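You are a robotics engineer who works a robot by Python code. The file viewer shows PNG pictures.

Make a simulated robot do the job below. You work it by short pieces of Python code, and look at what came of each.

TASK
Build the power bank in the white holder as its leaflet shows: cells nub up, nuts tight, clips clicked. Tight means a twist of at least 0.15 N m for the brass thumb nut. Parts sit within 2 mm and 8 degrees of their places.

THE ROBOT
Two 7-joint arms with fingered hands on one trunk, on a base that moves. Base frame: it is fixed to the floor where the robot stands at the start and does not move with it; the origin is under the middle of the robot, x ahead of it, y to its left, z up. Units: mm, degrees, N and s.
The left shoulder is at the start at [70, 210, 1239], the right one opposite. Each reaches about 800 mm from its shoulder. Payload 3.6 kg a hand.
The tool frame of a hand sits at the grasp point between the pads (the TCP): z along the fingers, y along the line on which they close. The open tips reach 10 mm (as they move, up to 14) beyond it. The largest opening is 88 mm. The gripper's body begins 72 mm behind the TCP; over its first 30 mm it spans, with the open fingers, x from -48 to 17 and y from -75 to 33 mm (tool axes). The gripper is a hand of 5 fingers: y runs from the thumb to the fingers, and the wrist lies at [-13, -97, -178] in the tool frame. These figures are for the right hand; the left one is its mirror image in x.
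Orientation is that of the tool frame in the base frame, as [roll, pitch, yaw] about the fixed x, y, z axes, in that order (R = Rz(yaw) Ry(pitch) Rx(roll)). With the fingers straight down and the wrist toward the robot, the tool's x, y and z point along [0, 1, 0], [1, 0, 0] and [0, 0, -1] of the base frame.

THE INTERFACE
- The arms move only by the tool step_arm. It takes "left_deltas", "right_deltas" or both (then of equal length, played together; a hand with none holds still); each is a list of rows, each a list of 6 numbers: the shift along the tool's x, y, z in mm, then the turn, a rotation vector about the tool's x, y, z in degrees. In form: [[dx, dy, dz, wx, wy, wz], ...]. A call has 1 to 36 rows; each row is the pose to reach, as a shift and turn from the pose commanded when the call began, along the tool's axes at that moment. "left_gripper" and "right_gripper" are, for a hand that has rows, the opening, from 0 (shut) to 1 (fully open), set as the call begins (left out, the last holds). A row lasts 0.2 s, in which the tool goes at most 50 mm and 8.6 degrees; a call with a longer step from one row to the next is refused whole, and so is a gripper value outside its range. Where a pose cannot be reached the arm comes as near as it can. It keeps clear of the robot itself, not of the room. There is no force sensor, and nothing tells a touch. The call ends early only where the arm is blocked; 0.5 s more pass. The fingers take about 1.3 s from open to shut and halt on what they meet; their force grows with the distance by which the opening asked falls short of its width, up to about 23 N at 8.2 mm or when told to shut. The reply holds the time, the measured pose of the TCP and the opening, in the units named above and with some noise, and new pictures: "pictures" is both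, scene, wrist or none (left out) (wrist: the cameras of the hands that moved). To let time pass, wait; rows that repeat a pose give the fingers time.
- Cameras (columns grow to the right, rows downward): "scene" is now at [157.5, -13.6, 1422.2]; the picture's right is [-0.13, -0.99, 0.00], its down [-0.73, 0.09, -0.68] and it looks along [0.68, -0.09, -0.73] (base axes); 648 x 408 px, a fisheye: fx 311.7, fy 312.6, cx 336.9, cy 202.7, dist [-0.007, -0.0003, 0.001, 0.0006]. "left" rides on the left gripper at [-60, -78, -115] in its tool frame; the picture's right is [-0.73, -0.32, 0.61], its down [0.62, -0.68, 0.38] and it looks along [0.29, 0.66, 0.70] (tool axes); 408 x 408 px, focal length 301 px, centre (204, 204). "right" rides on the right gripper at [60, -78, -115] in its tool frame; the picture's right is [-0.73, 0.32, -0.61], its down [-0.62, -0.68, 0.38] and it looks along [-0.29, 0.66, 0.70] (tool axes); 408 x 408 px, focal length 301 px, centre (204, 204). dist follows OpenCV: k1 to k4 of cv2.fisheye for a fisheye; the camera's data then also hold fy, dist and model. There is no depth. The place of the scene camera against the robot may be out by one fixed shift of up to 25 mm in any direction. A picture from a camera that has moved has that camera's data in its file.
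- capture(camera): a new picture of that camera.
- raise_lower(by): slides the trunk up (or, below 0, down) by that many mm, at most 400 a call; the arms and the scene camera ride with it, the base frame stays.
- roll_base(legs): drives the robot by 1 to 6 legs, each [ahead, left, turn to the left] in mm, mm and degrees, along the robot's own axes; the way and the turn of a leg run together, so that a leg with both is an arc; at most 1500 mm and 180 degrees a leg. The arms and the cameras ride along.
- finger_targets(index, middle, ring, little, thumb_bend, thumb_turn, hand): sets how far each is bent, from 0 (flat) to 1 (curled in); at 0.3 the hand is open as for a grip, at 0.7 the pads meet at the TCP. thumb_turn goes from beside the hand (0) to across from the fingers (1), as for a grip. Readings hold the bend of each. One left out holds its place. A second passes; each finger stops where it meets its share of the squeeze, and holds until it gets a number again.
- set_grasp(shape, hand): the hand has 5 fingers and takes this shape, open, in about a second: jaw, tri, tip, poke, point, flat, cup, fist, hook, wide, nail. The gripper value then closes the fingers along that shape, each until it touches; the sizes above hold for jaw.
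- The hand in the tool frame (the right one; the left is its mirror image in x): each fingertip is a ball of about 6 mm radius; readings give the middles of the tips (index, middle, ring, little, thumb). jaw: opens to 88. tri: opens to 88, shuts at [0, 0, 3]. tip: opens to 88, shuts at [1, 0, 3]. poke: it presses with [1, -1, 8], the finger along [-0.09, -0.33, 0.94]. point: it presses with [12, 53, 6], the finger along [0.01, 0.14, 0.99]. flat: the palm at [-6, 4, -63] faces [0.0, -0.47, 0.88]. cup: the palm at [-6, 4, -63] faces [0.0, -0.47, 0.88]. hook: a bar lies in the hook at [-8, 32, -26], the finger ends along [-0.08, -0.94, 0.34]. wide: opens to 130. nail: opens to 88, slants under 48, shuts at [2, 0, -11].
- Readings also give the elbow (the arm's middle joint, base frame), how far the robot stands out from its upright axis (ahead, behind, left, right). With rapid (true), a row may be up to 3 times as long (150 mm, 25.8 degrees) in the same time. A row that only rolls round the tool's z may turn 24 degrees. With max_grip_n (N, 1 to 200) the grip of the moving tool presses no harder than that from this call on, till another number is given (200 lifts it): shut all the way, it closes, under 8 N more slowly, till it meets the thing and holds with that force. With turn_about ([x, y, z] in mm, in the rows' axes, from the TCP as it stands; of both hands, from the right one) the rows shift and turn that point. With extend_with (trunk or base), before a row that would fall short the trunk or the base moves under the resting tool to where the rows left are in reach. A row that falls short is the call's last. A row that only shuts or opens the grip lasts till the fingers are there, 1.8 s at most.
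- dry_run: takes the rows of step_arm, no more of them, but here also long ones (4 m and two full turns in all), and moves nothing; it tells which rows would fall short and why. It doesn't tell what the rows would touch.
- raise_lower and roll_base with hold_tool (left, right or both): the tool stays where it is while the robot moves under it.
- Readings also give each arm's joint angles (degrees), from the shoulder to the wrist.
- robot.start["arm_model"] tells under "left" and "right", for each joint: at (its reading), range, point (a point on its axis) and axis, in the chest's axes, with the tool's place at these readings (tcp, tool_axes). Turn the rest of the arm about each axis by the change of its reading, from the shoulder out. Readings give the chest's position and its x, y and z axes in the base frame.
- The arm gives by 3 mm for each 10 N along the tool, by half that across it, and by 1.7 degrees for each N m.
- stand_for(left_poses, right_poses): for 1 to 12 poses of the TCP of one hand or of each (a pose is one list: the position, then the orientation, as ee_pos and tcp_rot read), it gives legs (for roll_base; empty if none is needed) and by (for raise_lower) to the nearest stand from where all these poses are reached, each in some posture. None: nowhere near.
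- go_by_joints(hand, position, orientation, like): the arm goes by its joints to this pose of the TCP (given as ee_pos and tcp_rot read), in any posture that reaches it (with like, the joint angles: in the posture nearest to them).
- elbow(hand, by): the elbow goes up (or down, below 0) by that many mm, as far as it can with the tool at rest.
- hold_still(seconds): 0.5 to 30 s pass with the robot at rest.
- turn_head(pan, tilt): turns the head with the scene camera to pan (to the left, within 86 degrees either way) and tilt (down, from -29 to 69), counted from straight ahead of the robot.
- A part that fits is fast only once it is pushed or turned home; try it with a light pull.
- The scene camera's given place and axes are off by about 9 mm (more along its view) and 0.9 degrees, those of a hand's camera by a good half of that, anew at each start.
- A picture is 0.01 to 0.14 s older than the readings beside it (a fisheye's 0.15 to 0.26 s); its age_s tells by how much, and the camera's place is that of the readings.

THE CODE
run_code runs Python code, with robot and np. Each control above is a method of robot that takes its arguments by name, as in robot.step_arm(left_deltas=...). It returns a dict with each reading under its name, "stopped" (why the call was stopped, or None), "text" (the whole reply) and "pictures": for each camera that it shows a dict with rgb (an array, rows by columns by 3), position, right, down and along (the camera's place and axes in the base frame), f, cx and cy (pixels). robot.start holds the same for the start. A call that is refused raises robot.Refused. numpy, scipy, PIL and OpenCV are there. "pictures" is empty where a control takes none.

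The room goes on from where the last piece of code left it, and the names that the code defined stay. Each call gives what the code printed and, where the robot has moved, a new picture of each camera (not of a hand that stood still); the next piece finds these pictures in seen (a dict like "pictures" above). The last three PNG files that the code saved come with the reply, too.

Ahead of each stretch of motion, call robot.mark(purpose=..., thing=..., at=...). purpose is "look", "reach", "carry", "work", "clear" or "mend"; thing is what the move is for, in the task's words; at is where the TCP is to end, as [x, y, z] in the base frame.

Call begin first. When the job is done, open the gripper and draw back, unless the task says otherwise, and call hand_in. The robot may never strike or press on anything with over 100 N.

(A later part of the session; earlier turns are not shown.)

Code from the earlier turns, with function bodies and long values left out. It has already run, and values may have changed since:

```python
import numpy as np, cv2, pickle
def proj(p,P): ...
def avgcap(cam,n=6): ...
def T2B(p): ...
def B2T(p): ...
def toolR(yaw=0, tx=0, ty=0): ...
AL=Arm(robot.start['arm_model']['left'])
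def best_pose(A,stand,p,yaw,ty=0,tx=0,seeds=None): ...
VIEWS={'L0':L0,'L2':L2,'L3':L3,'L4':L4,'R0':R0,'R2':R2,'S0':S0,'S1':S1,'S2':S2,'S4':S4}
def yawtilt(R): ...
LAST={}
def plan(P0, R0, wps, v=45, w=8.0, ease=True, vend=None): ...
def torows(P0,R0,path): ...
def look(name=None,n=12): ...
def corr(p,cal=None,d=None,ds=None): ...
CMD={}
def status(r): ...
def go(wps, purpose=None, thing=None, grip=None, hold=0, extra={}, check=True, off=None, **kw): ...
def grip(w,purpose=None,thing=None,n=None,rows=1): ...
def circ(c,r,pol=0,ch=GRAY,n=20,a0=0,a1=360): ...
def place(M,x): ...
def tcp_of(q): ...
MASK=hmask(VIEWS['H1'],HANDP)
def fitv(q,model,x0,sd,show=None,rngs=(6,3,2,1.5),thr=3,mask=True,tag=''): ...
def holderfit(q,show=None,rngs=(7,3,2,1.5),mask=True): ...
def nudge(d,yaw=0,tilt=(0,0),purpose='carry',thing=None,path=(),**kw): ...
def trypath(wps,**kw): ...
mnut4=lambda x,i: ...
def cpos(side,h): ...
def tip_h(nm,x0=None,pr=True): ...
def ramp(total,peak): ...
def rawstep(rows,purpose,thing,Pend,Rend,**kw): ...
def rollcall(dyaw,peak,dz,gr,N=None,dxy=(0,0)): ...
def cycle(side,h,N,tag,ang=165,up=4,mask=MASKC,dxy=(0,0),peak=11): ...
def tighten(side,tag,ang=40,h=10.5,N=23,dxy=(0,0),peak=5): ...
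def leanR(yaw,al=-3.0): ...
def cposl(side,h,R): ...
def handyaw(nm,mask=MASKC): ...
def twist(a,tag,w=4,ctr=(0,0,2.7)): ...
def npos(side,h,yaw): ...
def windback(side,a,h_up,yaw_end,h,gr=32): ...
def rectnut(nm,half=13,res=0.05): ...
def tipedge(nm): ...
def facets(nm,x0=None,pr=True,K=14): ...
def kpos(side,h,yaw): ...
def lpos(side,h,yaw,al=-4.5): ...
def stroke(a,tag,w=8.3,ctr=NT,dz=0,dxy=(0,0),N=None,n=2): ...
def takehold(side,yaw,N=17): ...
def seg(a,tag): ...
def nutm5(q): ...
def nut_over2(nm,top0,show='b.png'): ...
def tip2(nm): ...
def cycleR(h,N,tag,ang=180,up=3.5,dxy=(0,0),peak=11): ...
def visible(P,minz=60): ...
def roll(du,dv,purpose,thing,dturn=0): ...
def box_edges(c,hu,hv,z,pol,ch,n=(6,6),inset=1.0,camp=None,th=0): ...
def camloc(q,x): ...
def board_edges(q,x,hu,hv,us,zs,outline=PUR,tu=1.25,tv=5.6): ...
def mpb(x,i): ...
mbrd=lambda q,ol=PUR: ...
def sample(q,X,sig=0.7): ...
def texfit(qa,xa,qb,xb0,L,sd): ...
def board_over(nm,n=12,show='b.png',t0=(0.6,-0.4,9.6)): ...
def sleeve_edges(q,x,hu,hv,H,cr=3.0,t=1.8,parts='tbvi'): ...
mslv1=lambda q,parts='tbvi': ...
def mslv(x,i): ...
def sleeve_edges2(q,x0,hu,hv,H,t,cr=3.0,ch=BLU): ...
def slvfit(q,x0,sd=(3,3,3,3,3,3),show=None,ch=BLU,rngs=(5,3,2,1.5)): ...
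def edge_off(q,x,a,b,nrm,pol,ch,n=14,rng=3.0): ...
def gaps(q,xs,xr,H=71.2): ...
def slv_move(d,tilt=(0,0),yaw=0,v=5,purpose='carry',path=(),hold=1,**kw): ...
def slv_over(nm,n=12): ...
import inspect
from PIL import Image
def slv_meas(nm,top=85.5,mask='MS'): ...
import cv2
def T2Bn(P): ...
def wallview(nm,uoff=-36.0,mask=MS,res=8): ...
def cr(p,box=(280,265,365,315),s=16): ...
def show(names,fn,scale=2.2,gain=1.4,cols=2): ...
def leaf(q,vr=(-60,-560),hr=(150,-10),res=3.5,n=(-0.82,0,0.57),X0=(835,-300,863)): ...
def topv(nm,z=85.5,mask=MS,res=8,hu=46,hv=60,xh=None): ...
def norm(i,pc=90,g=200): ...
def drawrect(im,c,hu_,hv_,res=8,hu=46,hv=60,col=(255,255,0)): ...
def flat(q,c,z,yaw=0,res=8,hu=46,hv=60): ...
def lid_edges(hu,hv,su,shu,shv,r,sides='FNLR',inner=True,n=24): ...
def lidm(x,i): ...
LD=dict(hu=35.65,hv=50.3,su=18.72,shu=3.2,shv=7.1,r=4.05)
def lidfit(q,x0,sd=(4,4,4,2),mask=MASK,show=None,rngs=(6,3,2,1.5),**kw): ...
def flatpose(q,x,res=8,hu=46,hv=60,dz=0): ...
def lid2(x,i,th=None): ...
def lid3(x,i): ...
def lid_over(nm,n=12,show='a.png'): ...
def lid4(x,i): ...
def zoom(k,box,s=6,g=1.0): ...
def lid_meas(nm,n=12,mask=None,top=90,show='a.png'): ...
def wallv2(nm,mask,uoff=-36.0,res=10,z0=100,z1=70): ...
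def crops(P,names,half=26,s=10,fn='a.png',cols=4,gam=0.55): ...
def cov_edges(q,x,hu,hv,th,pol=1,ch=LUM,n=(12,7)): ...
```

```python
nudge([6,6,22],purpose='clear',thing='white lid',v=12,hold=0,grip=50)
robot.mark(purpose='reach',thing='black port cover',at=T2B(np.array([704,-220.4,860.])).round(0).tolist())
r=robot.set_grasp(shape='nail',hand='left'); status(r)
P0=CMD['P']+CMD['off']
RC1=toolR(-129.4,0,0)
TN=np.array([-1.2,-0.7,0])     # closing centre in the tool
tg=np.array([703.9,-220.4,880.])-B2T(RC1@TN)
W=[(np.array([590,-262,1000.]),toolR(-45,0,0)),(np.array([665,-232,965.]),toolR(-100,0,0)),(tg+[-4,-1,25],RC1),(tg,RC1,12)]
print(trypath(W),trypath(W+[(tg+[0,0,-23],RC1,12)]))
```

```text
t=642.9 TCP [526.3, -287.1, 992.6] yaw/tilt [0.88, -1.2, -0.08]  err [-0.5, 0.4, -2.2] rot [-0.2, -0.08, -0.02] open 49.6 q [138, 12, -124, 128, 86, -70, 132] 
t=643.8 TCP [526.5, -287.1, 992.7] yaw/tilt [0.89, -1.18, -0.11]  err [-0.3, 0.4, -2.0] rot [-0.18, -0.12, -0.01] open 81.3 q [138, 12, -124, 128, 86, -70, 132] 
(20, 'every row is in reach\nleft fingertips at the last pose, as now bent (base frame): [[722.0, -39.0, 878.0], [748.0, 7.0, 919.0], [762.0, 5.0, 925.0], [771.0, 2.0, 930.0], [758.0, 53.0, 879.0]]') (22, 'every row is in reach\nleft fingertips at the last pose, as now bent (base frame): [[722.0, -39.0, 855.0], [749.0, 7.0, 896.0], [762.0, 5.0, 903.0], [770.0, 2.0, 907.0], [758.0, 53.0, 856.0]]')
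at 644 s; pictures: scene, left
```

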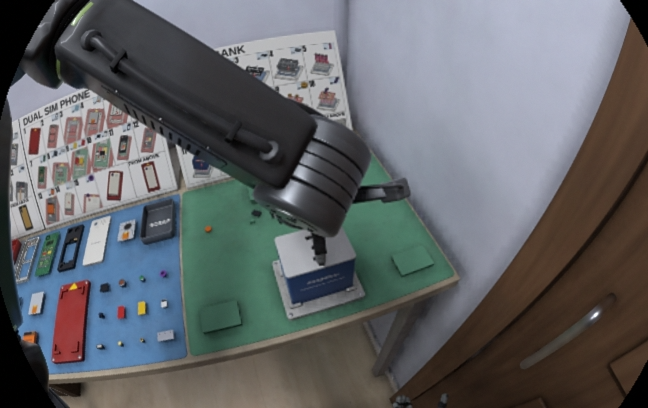

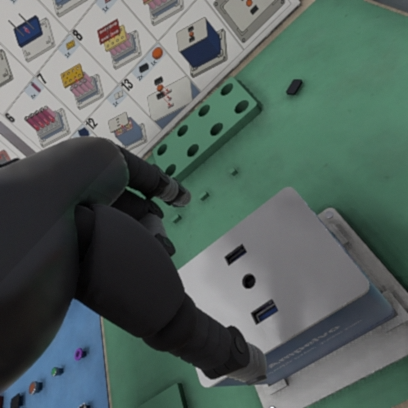

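```python
x,xh,q=lid_meas('W14',12,mask=MASK,top=89.8,show=None)
go(W,'reach','black port cover',grip=28,hold=1)
p=look('X0',16); q=corr(p)
print(LAST['r']['left_fingertips'])
Image.fromarray(np.clip(p['rgb']*1.3,0,255).astype(np.uint8)).resize((1224,1224),Image.LANCZOS).save('a.png')
```

```text
holder pose [520.73, -290.56, 870.9, 0.46] n 55/55 mad 0.07 sd [0.04, 0.04, 0.21] | rel TCP [-5.77, -3.45, -121.73] hand yaw [0.89, -1.18, -0.1]
lid pose [519.62, -291.45, 961.03, 0.99, 0.15, 0.28] n 102/109 mad 0.12 sd [0.06, 0.04, 0.14] | rel TCP [-6.87, -4.33, -31.59] hand yaw [0.89, -1.18, -0.1]
  tool [-3.57 -6.99 31.66] lid - holder [-1.1  -0.88 90.14] yaw/tilt [0.99 0.15 0.28]
t=652.6 TCP [708.1, -224.3, 878.1] yaw/tilt [-129.45, 0.24, -0.13]  err [3.3, -1.8, -3.9] rot [-0.25, -0.11, -0.05] open 27.9 q [91, 37, -106, 68, 135, -71, -89] 
[[-2.0, 20.2, -10.7], [7.6, -2.9, -38.4], [20.4, -6.0, -47.0], [31.0, -6.9, -52.7], [-1.6, -20.7, -11.0]]
at 653 s; pictures: scene, left, a.png
```

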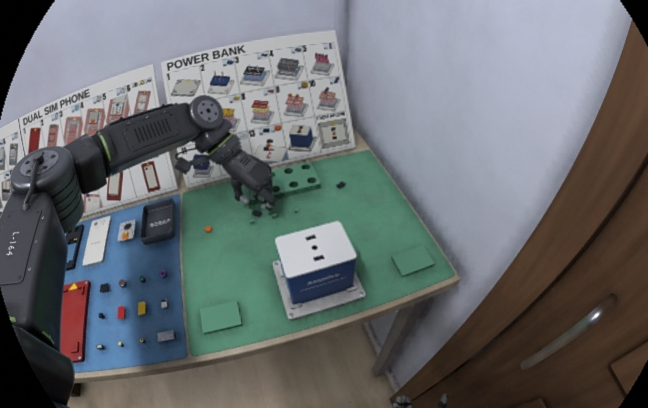

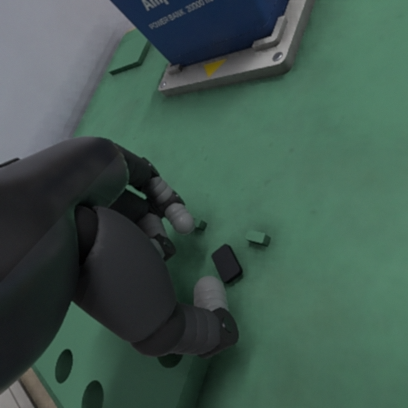

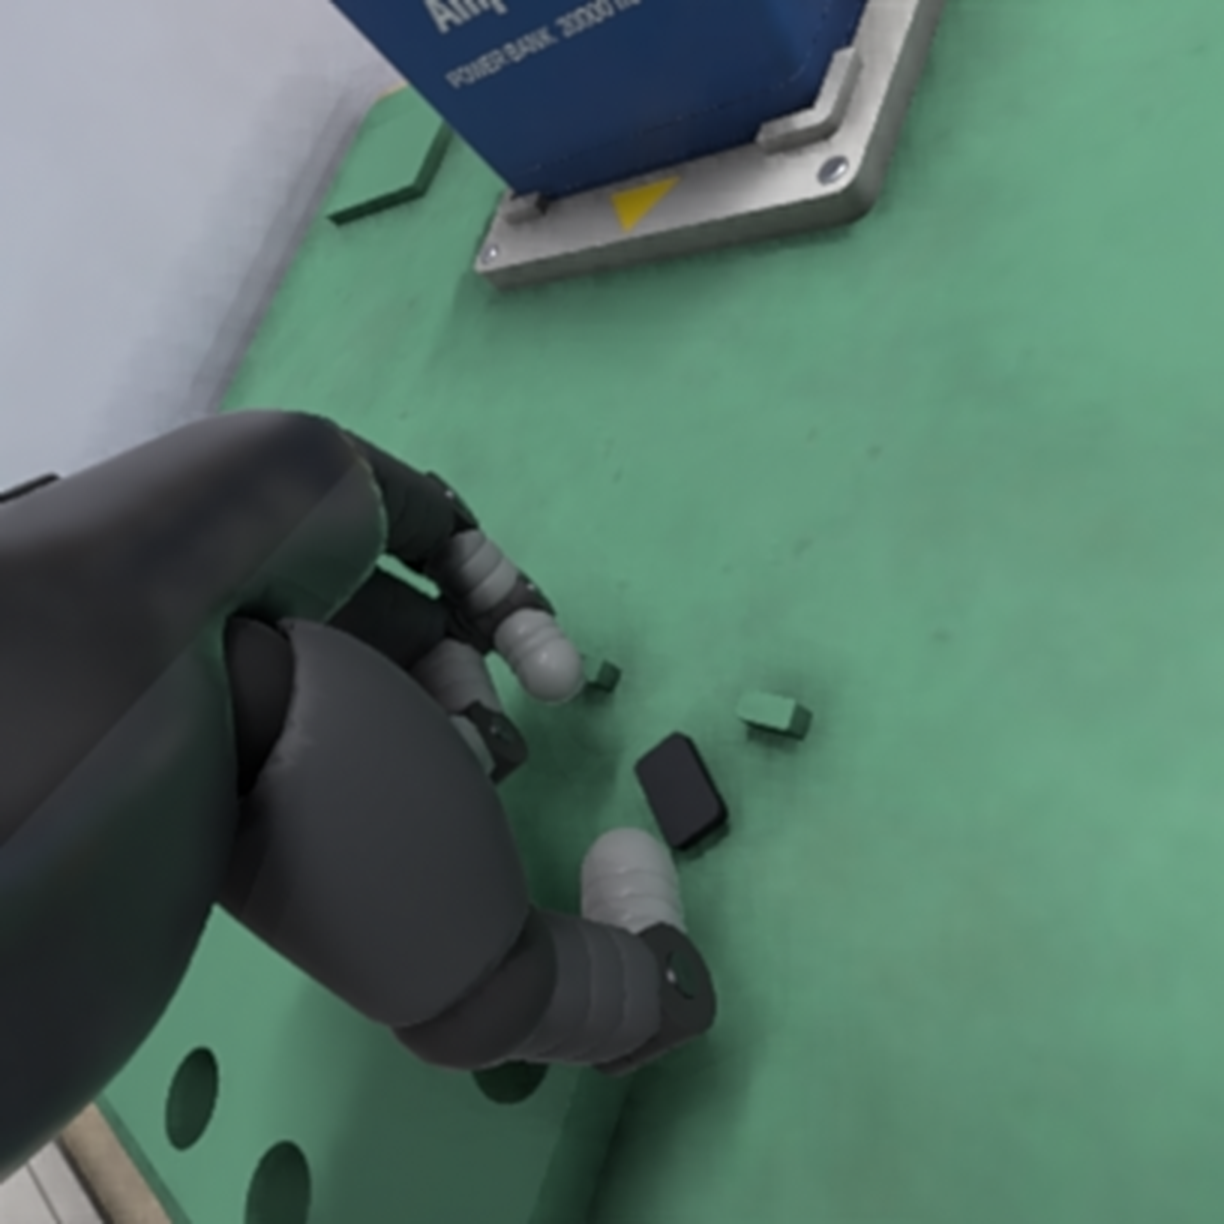

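```python
CV=dict(hu=5.95,hv=9.42,th=2.8)
def covfit(q,x0,sd,mask=None,show=None,pol=1,rngs=(6,4,3,2,1.5),**kw):
    d=dict(CV); d.update(kw); x0=np.array(x0,float)
    return fitv(q,lambda x,i:place(cov_edges(q,x0,d['hu'],d['hv'],d['th'],pol=pol),x),x0,list(sd),mask=mask,tag='cover',rngs=rngs,show=show)
Pn,Rn=tcp_of(q)
xc=covfit(q,[704.5,-221,867.7,-39.4],[4,4,0.01,5],show='a.png'); print('  tool',(Rn.T@T2B(xc[:3]-Pn)).round(2))
xc2=covfit(q,xc,[4,4,4,5]); print('  tool',(Rn.T@T2B(xc2[:3]-Pn)).round(2))
xh=holderfit(q,mask=None,show='b.png')
# stubs as check, in this view and in W3
ims=[]
for k in ['X0','W3','C1']:
    ims.append(norm(flat(corr(VIEWS[k]),(695,-228),867.7,res=10,hu=25,hv=35),90,220))
Image.fromarray(np.vstack(ims)).save('c.png')
print(CMD)
```

```text
cover pose [705.79, -220.45, 867.7, -38.98] n 38/38 mad 0.16 sd [0.05, 0.05, 0.01] | rel TCP [-2.35, 3.81, -10.43] hand yaw [-129.45, 0.24, -0.13]
  tool [-4.28 -1.47 10.41]
cover pose [705.72, -221.27, 866.59, -38.95] n 38/38 mad 0.10 sd [0.05, 0.37, 0.5] | rel TCP [-2.42, 2.98, -11.54] hand yaw [-129.45, 0.24, -0.13]
  tool [-3.82 -0.79 11.52]
holder pose [524.0, -293.03, 869.73, 0.55] n 81/93 mad 0.14 sd [0.21, 0.2, 0.19] | rel TCP [-184.14, -68.78, -8.39] hand yaw [-129.45, 0.24, -0.13]
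{'P': array([ 704.88296893, -222.50259012,  882.        ]), 'R': array([[ 0.93105582, -0.36487678,  0.        ],
       [-0.36487678, -0.93105582,  0.        ],
       [ 0.        ,  0.        , -1.        ]]), 'off': array([-0.5,  0.8, -2. ])}
at 653 s; pictures: a.png, b.png, c.png
```

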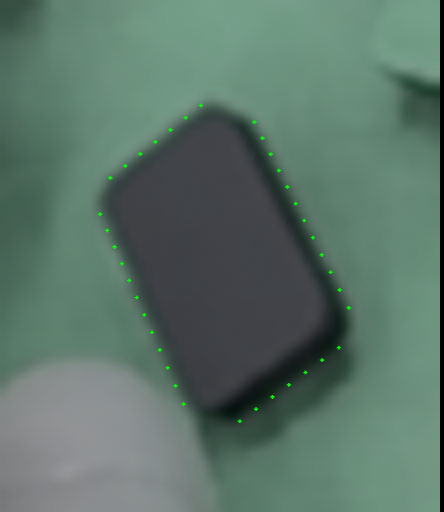

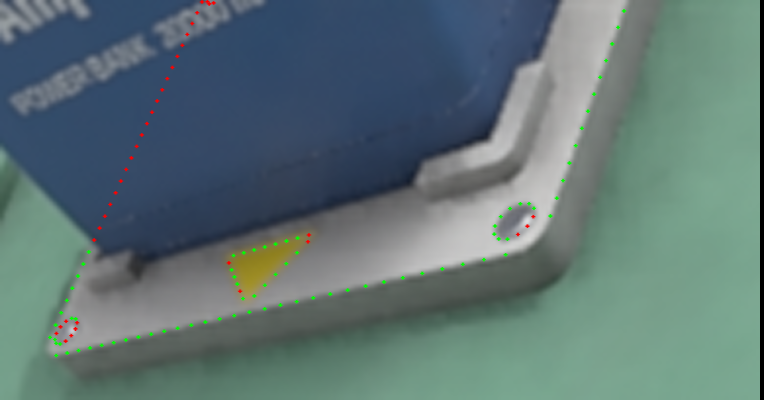

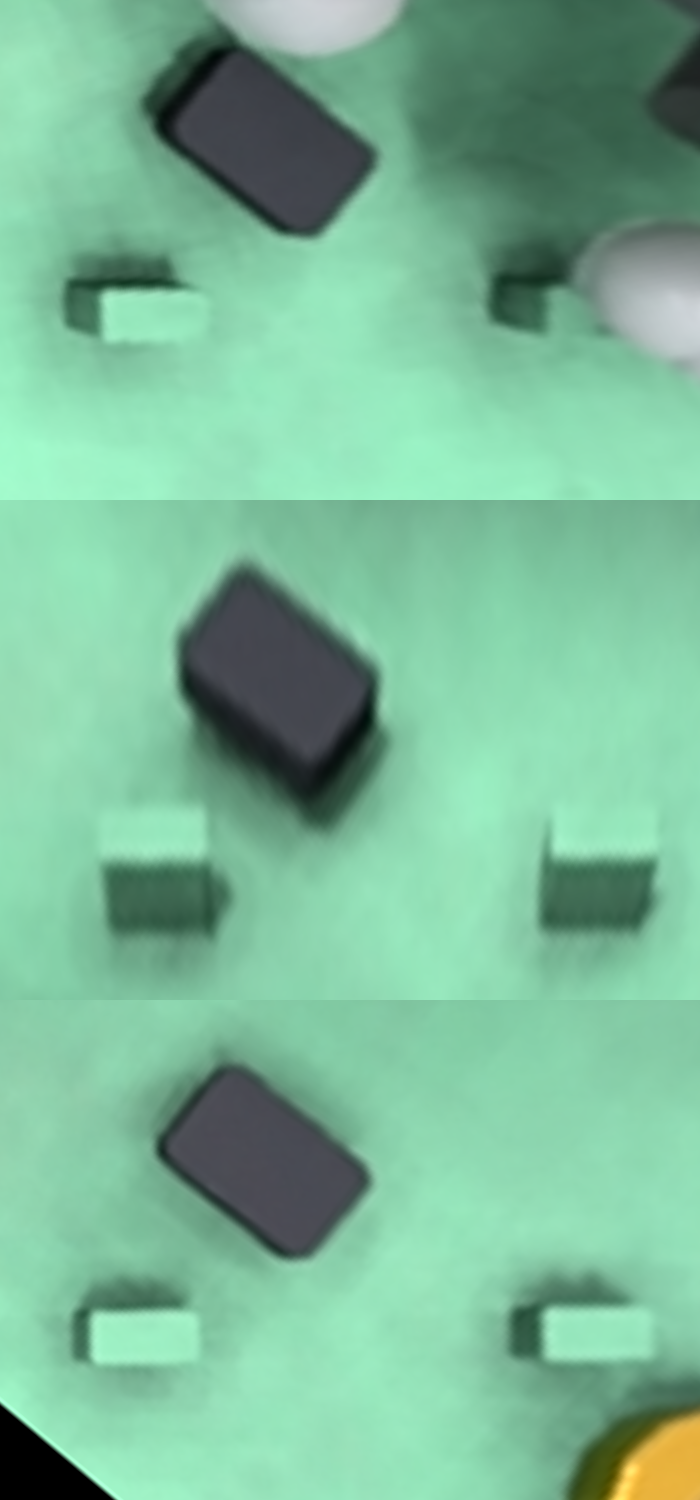

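```python
def tool_from_px(q,px,z):
    Pn,Rn=tcp_of(q)
    d=np.array(q['along'])+np.array(q['right'])*(px[0]-q['cx'])/q['f']+np.array(q['down'])*(px[1]-q['cy'])/q['f']
    o=Rn.T@(np.array(q['position'])-T2B(Pn)); d=Rn.T@d
    return o+d*(z-o[2])/d[2]
def tool_px(q,t):
    Pn,Rn=tcp_of(q); return np.asarray(proj(q,np.array([T2B(Pn)+Rn@np.array(t,float)])))[0]
a=VIEWS['X0']['rgb'].astype(np.float32)
s=8; box=(150,185,250,325)
im=np.clip(cv2.resize(a[box[1]:box[3],box[0]:box[2]],None,fx=s,fy=s,interpolation=cv2.INTER_CUBIC)*1.6,0,255).astype(np.uint8).copy()
for t in [(-1.5,20.5,-11),(-1.5,-20.7,-11)]:
    px=tool_px(q,t); Pn,Rn=tcp_of(q); dist=np.dot(T2B(Pn)+Rn@np.array(t)-q['position'],q['along'])
    c=((px[0]-box[0]+0.5)*s-0.5,(px[1]-box[1]+0.5)*s-0.5)
    cv2.circle(im,(int(c[0]),int(c[1])),int(6*q['f']/dist*s),(255,0,0),1); cv2.circle(im,(int(c[0]),int(c[1])),2,(255,0,0),-1)
Image.fromarray(im).save('a.png')
```

```text
at 653 s; pictures: a.png
```

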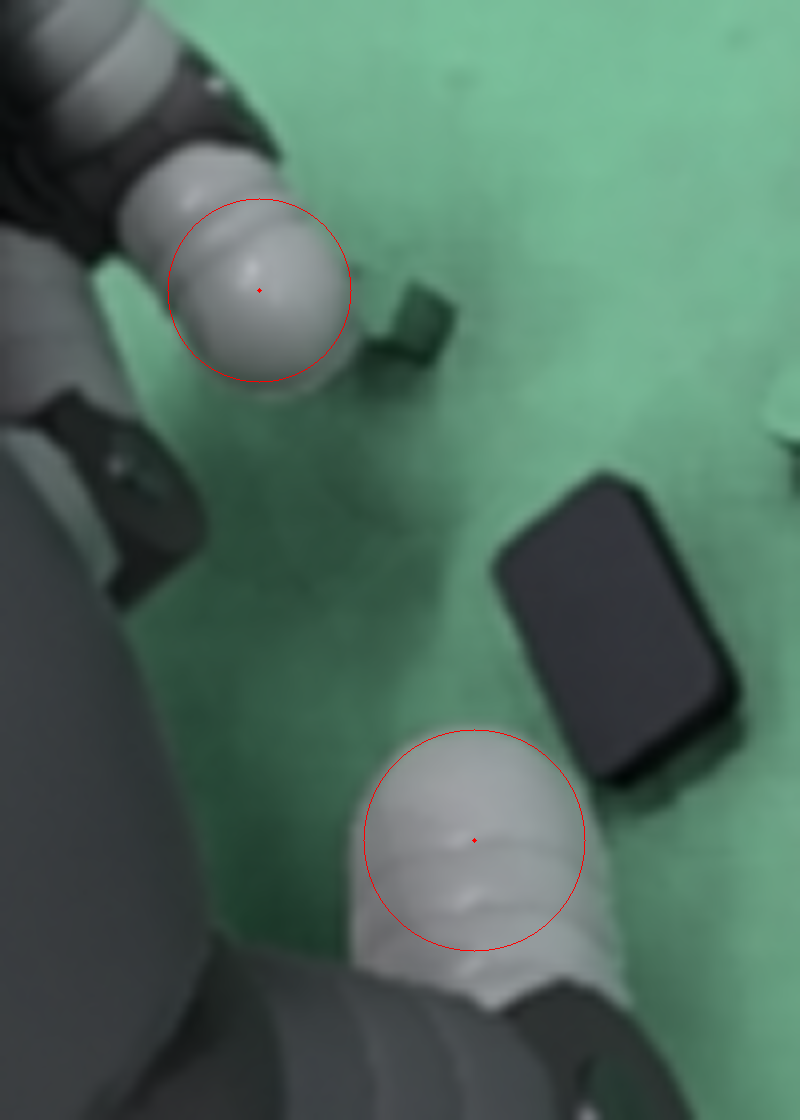

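```python
TN=np.array([-1.6,-0.5,0])
d=B2T(CMD['R']@np.array([-2.2,-0.3,0]))
nudge(d+[0,0,-19.5],yaw=0.45,purpose='reach',thing='black port cover',path=[d+[0,0,-8]],v=7,hold=1)
p=look('X1',16); q=corr(p); Pn,Rn=tcp_of(q)
print(LAST['r']['left_fingertips'])
def handmask_nail(q,tips):
    m=np.zeros((408,408),np.uint8); Pn,Rn=tcp_of(q)
    for t,j,r in [(tips[0],np.array(tips[0])+[-2,14,-10],6.6),(tips[4],np.array(tips[4])+[0,19,-10]*np.array([1,-1,1]),7.2)]:
        for a in np.linspace(0,1,8):
            c=np.array(t)*(1-a)+np.array(j)*a; px=tool_px(q,c); dist=np.dot(T2B(Pn)+Rn@c-q['position'],q['along'])
            cv2.circle(m,(int(round(px[0])),int(round(px[1]))),int(round((r+a*1.5)*q['f']/dist))+1,1,-1)
    cv2.fillPoly(m,[np.array([(0,160),(95,132),(130,140),(160,165),(172,195),(158,215),(178,245),(172,262),(182,300),(225,305),(243,330),(235,352),(150,360),(75,305),(0,395)],np.int32)],1)
    return m.astype(bool)
MN=handmask_nail(q,[(-1.6,20.2,-10.8),0,0,0,(-1.6,-20.7,-11)])
xc=covfit(q,np.r_[Pn+B2T(Rn@np.array([-1.6,-0.5,-8])),-39],[3,3,3,4],mask=MN,show='a.png',rngs=(5,3,2,1.5)); print('  tool',(Rn.T@T2B(xc[:3]-Pn)).round(2))
Image.fromarray(zoom('X1',(140,170,270,330),8,0.9)).save('b.png')
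```

```text
t=653.9 TCP [704.9, -222.2, 859.1] yaw/tilt [-128.97, 0.22, -0.16]  err [1.6, -1.3, -3.4] rot [-0.26, -0.07, -0.02] open 27.9 q [89, 38, -106, 68, 134, -69, -90] 
[[-2.0, 20.2, -10.7], [7.6, -2.9, -38.4], [20.4, -6.0, -47.0], [31.0, -6.9, -52.7], [-1.6, -20.7, -11.0]]
cover pose [704.19, -220.1, 867.8, -39.11] n 29/29 mad 0.04 sd [0.06, 0.42, 0.48] | rel TCP [-0.75, 2.09, 8.75] hand yaw [-128.97, 0.22, -0.16]
  tool [-1.86 -1.13 -8.76]
at 654 s; pictures: scene, left, a.png, b.png
```

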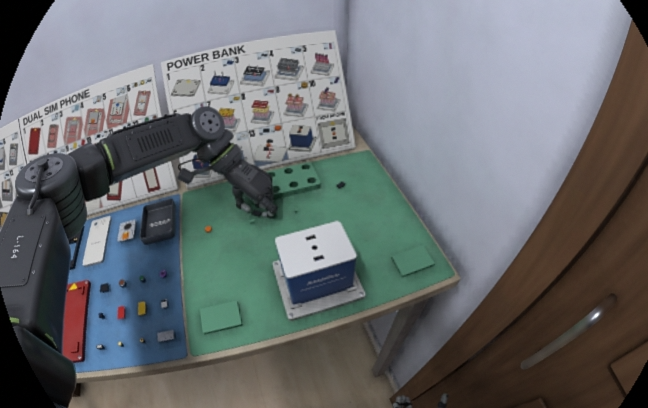

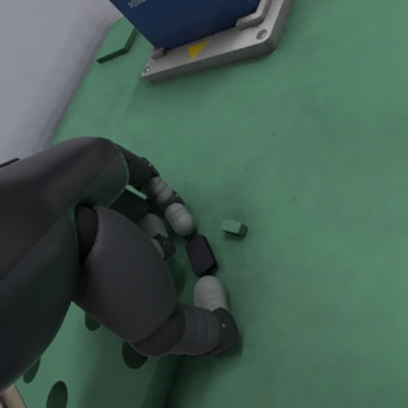

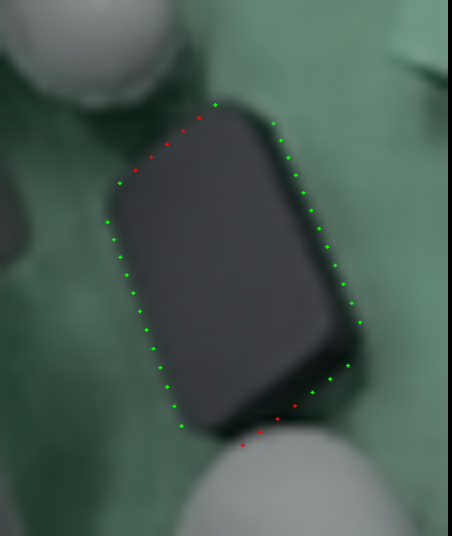

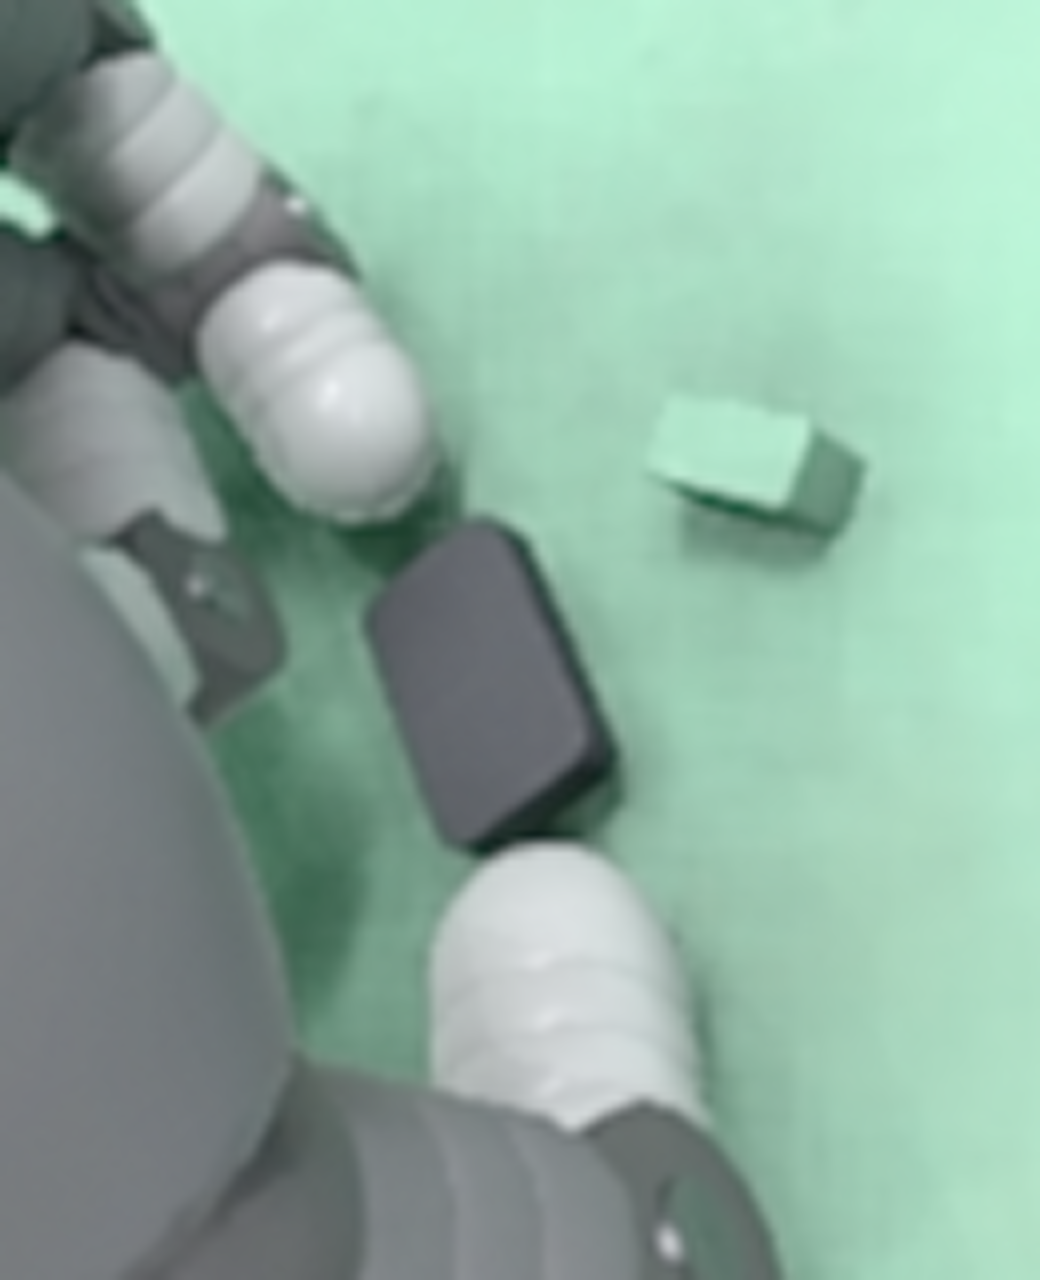

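```python
grip(0,'reach','black port cover',5)
p=look('X2',10); q=corr(p); Pn,Rn=tcp_of(q); tips=LAST['r']['left_fingertips']
z1=zoom('X2',(150,190,260,320),7,0.9)
print(tips)
if 10<LAST['r']['left_opening']<23:
    nudge([0,0,16],purpose='carry',thing='black port cover',path=[[0,0,3],[0,0,8]],v=8,hold=1)
    p=look('X3',16); q=corr(p); Pn,Rn=tcp_of(q); tips=LAST['r']['left_fingertips']; print(tips)
    Image.fromarray(np.hstack([z1,zoom('X3',(150,190,260,320),7,0.9)])).save('b.png')
else: Image.fromarray(z1).save('b.png')
```

```text
t=655.4 TCP [704.6, -222.6, 859.3] yaw/tilt [-128.97, 0.22, -0.14]  err [1.3, -1.7, -3.2] rot [-0.25, -0.08, -0.02] open 14.8 q [89, 37, -106, 68, 134, -69, -89] 
   tips [-1.6, 12.5, -10.4] [-1.7, -14.9, -11.8] bend [0.73, 0.97, 0.98, 0.99, 0.5, 1.0]
[[-1.6, 12.5, -10.4], [7.9, -3.0, -43.6], [21.4, -5.6, -50.2], [29.1, -6.2, -54.8], [-1.7, -14.9, -11.8]]
t=656.5 TCP [705.7, -223.5, 875.8] yaw/tilt [-128.96, 0.27, -0.09]  err [2.4, -2.6, -2.7] rot [-0.24, -0.16, -0.01] open 14.4 q [90, 38, -105, 69, 134, -70, -88] 
[[-3.3, 12.0, -11.4], [6.9, -1.8, -48.6], [21.4, -4.2, -53.8], [30.9, -4.7, -59.5], [-2.2, -14.9, -10.4]]
at 657 s; pictures: scene, left, b.png
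```

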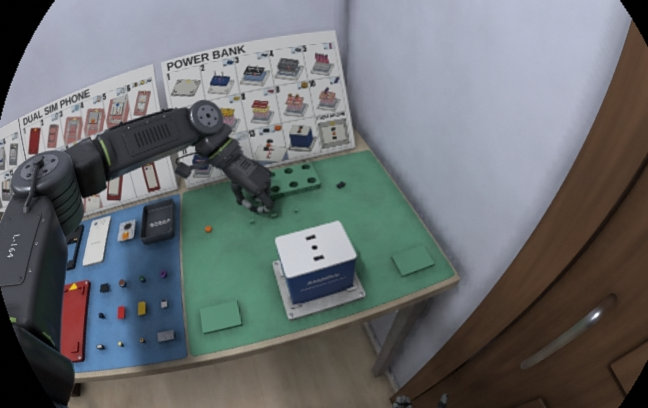

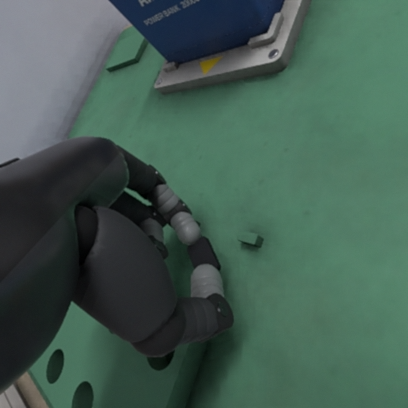

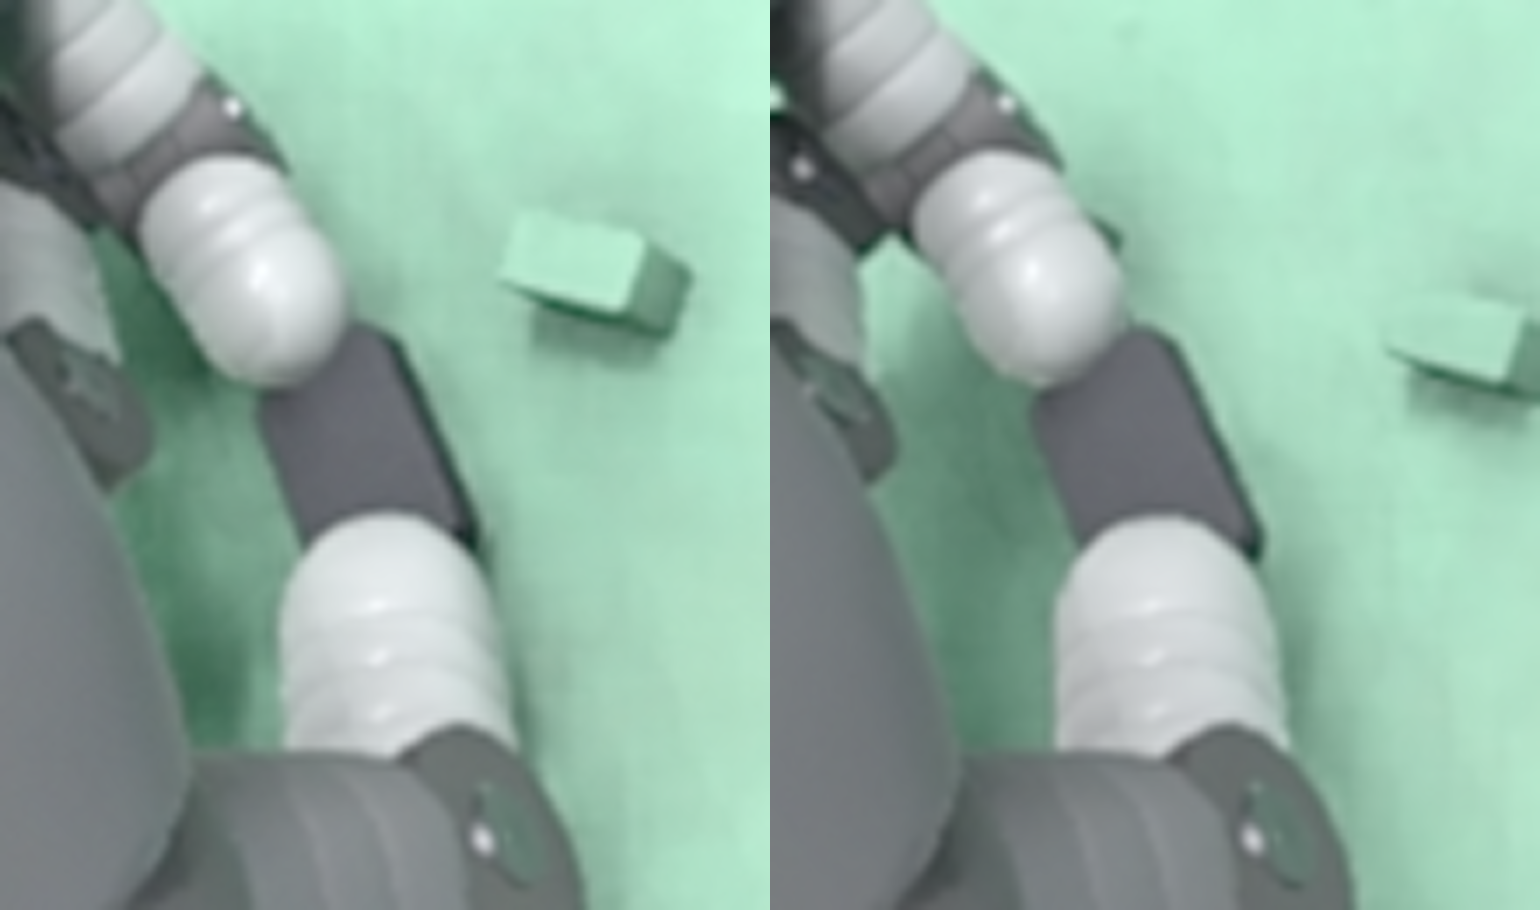

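```python
LDT={k:v*1.017 for k,v in LD.items()}
RP=toolR(-89.0,0,0)
CT=np.array([-1.8,-1.1,-8.2])
LC=np.array([522.2,-291.2,870.7+87.65]); a=np.radians(1.0)
def slotpos(s): return LC+s*19.04*np.array([np.cos(a),np.sin(a),0])
tg=slotpos(1)+[0,0,5.3+11]-B2T(RP@CT)
P0=CMD['P']+CMD['off']
W=[(P0+[-12,-5,35],toolR(-124,0,0),22),(np.array([640,-252,970.]),toolR(-105,0,0),35),(tg+[22,8,8],RP,30),(tg,RP,8)]
print(tg,trypath(W))
go(W,'carry','black port cover',hold=1)
p=look('X4',16); q=corr(p); Pn,Rn=tcp_of(q); print(LAST['r']['left_fingertips'])
Image.fromarray(np.clip(p['rgb']*1.2,0,255).astype(np.uint8)).resize((1224,1224),Image.LANCZOS).save('a.png')
Image.fromarray(zoom('X4',(150,190,290,330),8,0.95)).save('b.png')
```

```text
[ 543.05602361 -291.93612431  966.45      ] (12, 'every row is in reach\nleft fingertips at the last pose, as now bent (base frame): [[609.0, -121.0, 977.0], [614.0, -105.0, 1014.0], [626.0, -97.0, 1020.0], [635.0, -94.0, 1025.0], [601.0, -96.0, 977.0]]')
t=659.4 TCP [544.9, -292.3, 966.9] yaw/tilt [-89.06, -0.0, -0.22]  err [1.4, 0.4, -1.5] rot [-0.22, -0.0, -0.06] open 11.9 q [123, 40, -125, 122, 99, -30, 10] 
[[-2.8, 11.2, -10.2], [6.9, -1.8, -48.6], [21.4, -4.2, -53.8], [30.9, -4.7, -59.5], [-3.1, -15.3, -10.6]]
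at 659 s; pictures: scene, left, a.png, b.png
```

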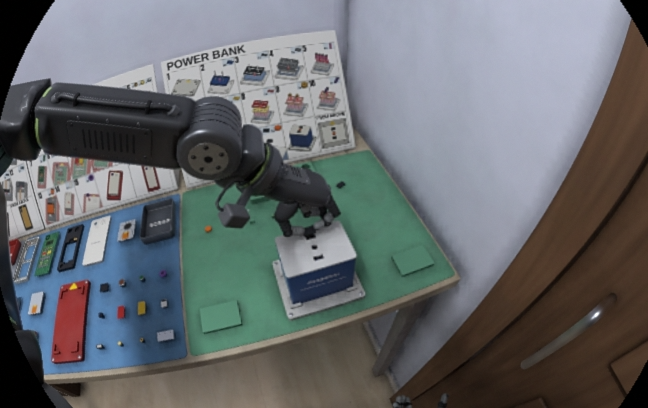

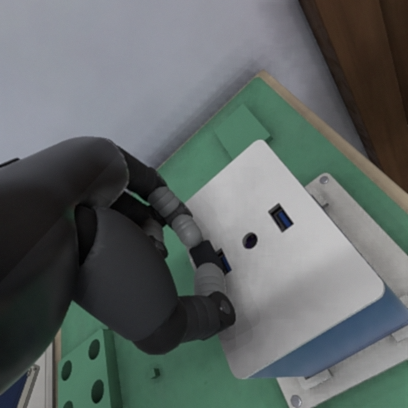

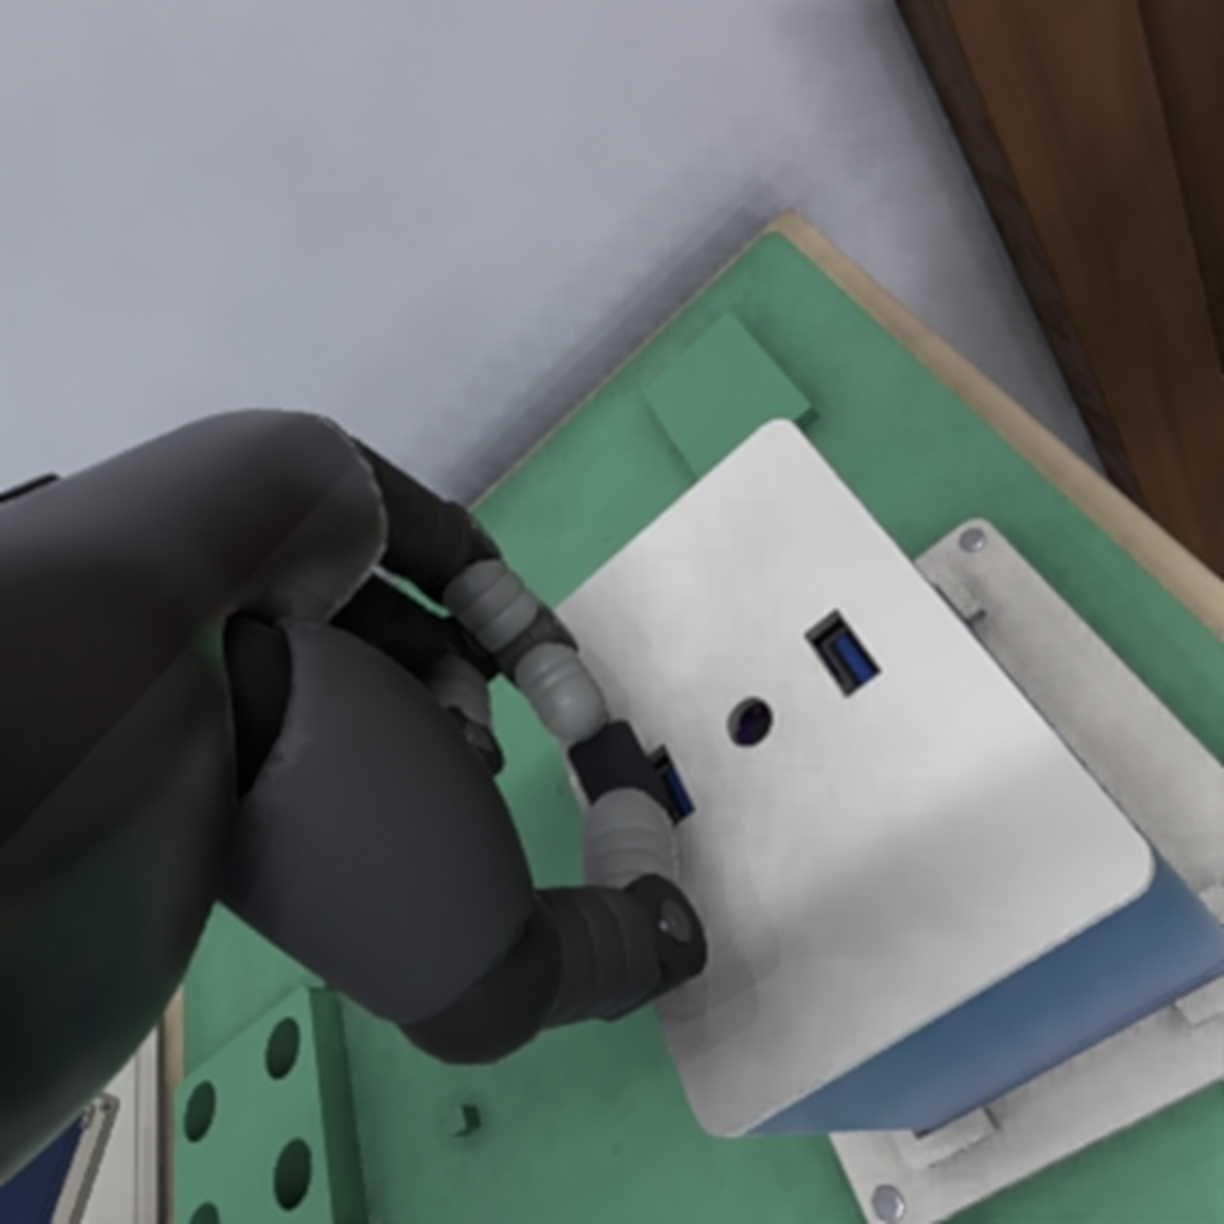

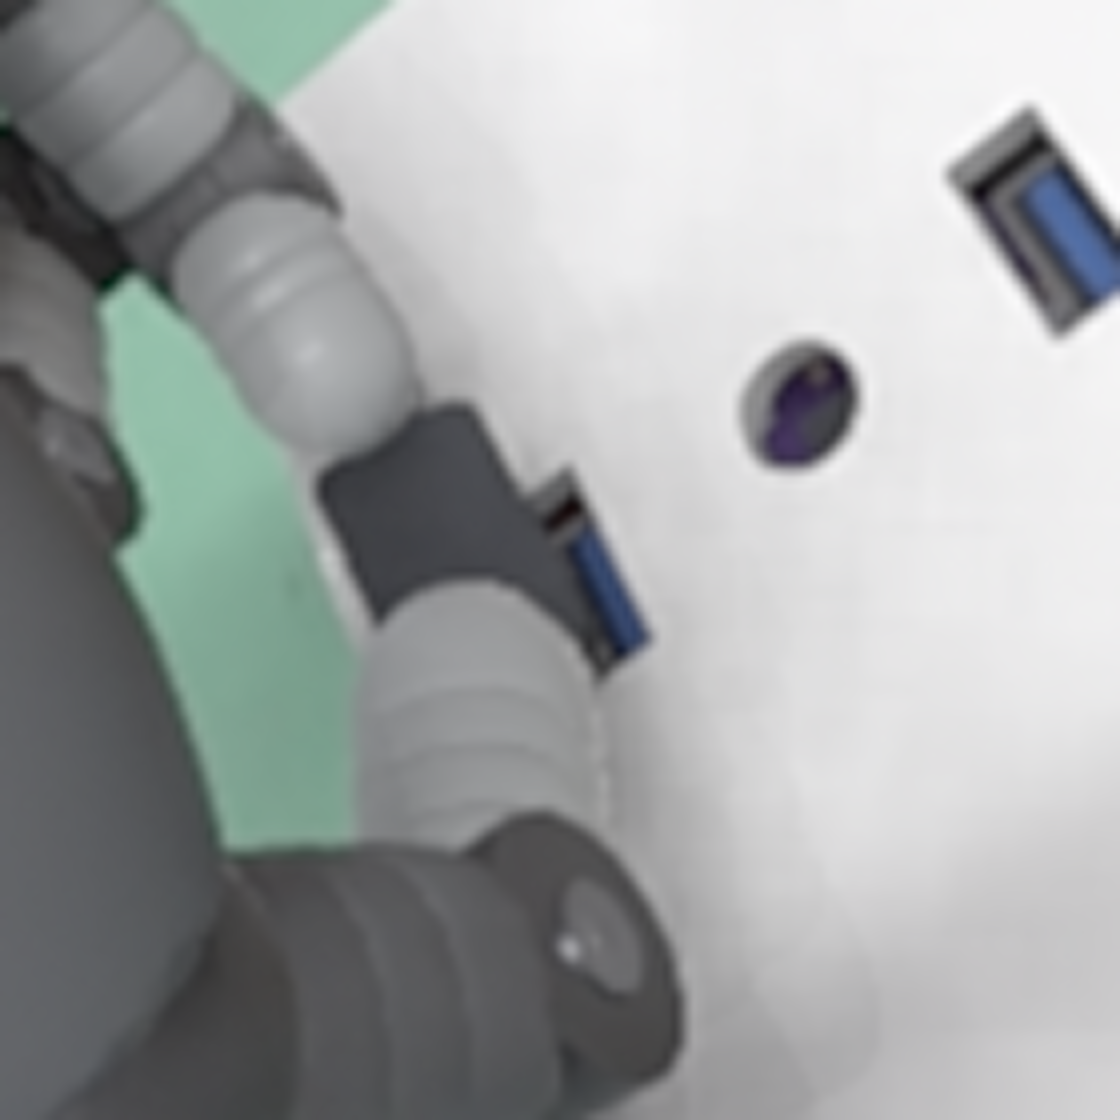

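```python
p=look('X4b',40)
def zoom2(k,box,s=14,lo=None,hi=None):
    a=VIEWS[k]['rgb'][box[1]:box[3],box[0]:box[2]].astype(np.float32)
    ref=np.median(a[int(252-box[1])-3:int(252-box[1])+3,int(203-box[0])-3:int(203-box[0])+3])
    a=a/ref*130
    return np.clip(cv2.resize(a,None,fx=s,fy=s,interpolation=cv2.INTER_CUBIC),0,255).astype(np.uint8).copy()
box=(180,225,235,285)
ims=[zoom2(k,box) for k in ['X1','X2','X3','X4b']]
for im in ims:
    for g in range(0,im.shape[1],70): cv2.line(im,(g,0),(g,im.shape[0]),(255,255,0),1)
    for g in range(0,im.shape[0],70): cv2.line(im,(0,g),(im.shape[1],g),(255,255,0),1)
Image.fromarray(np.vstack([np.hstack(ims[:2]),np.hstack(ims[2:])])).save('a.png')
ps,_=avgcap('scene',30); VIEWS['SCX4']=ps
Image.fromarray(cr(ps,(285,212,340,262),20)).save('c.png')
```

```text
at 659 s; pictures: a.png, c.png
```

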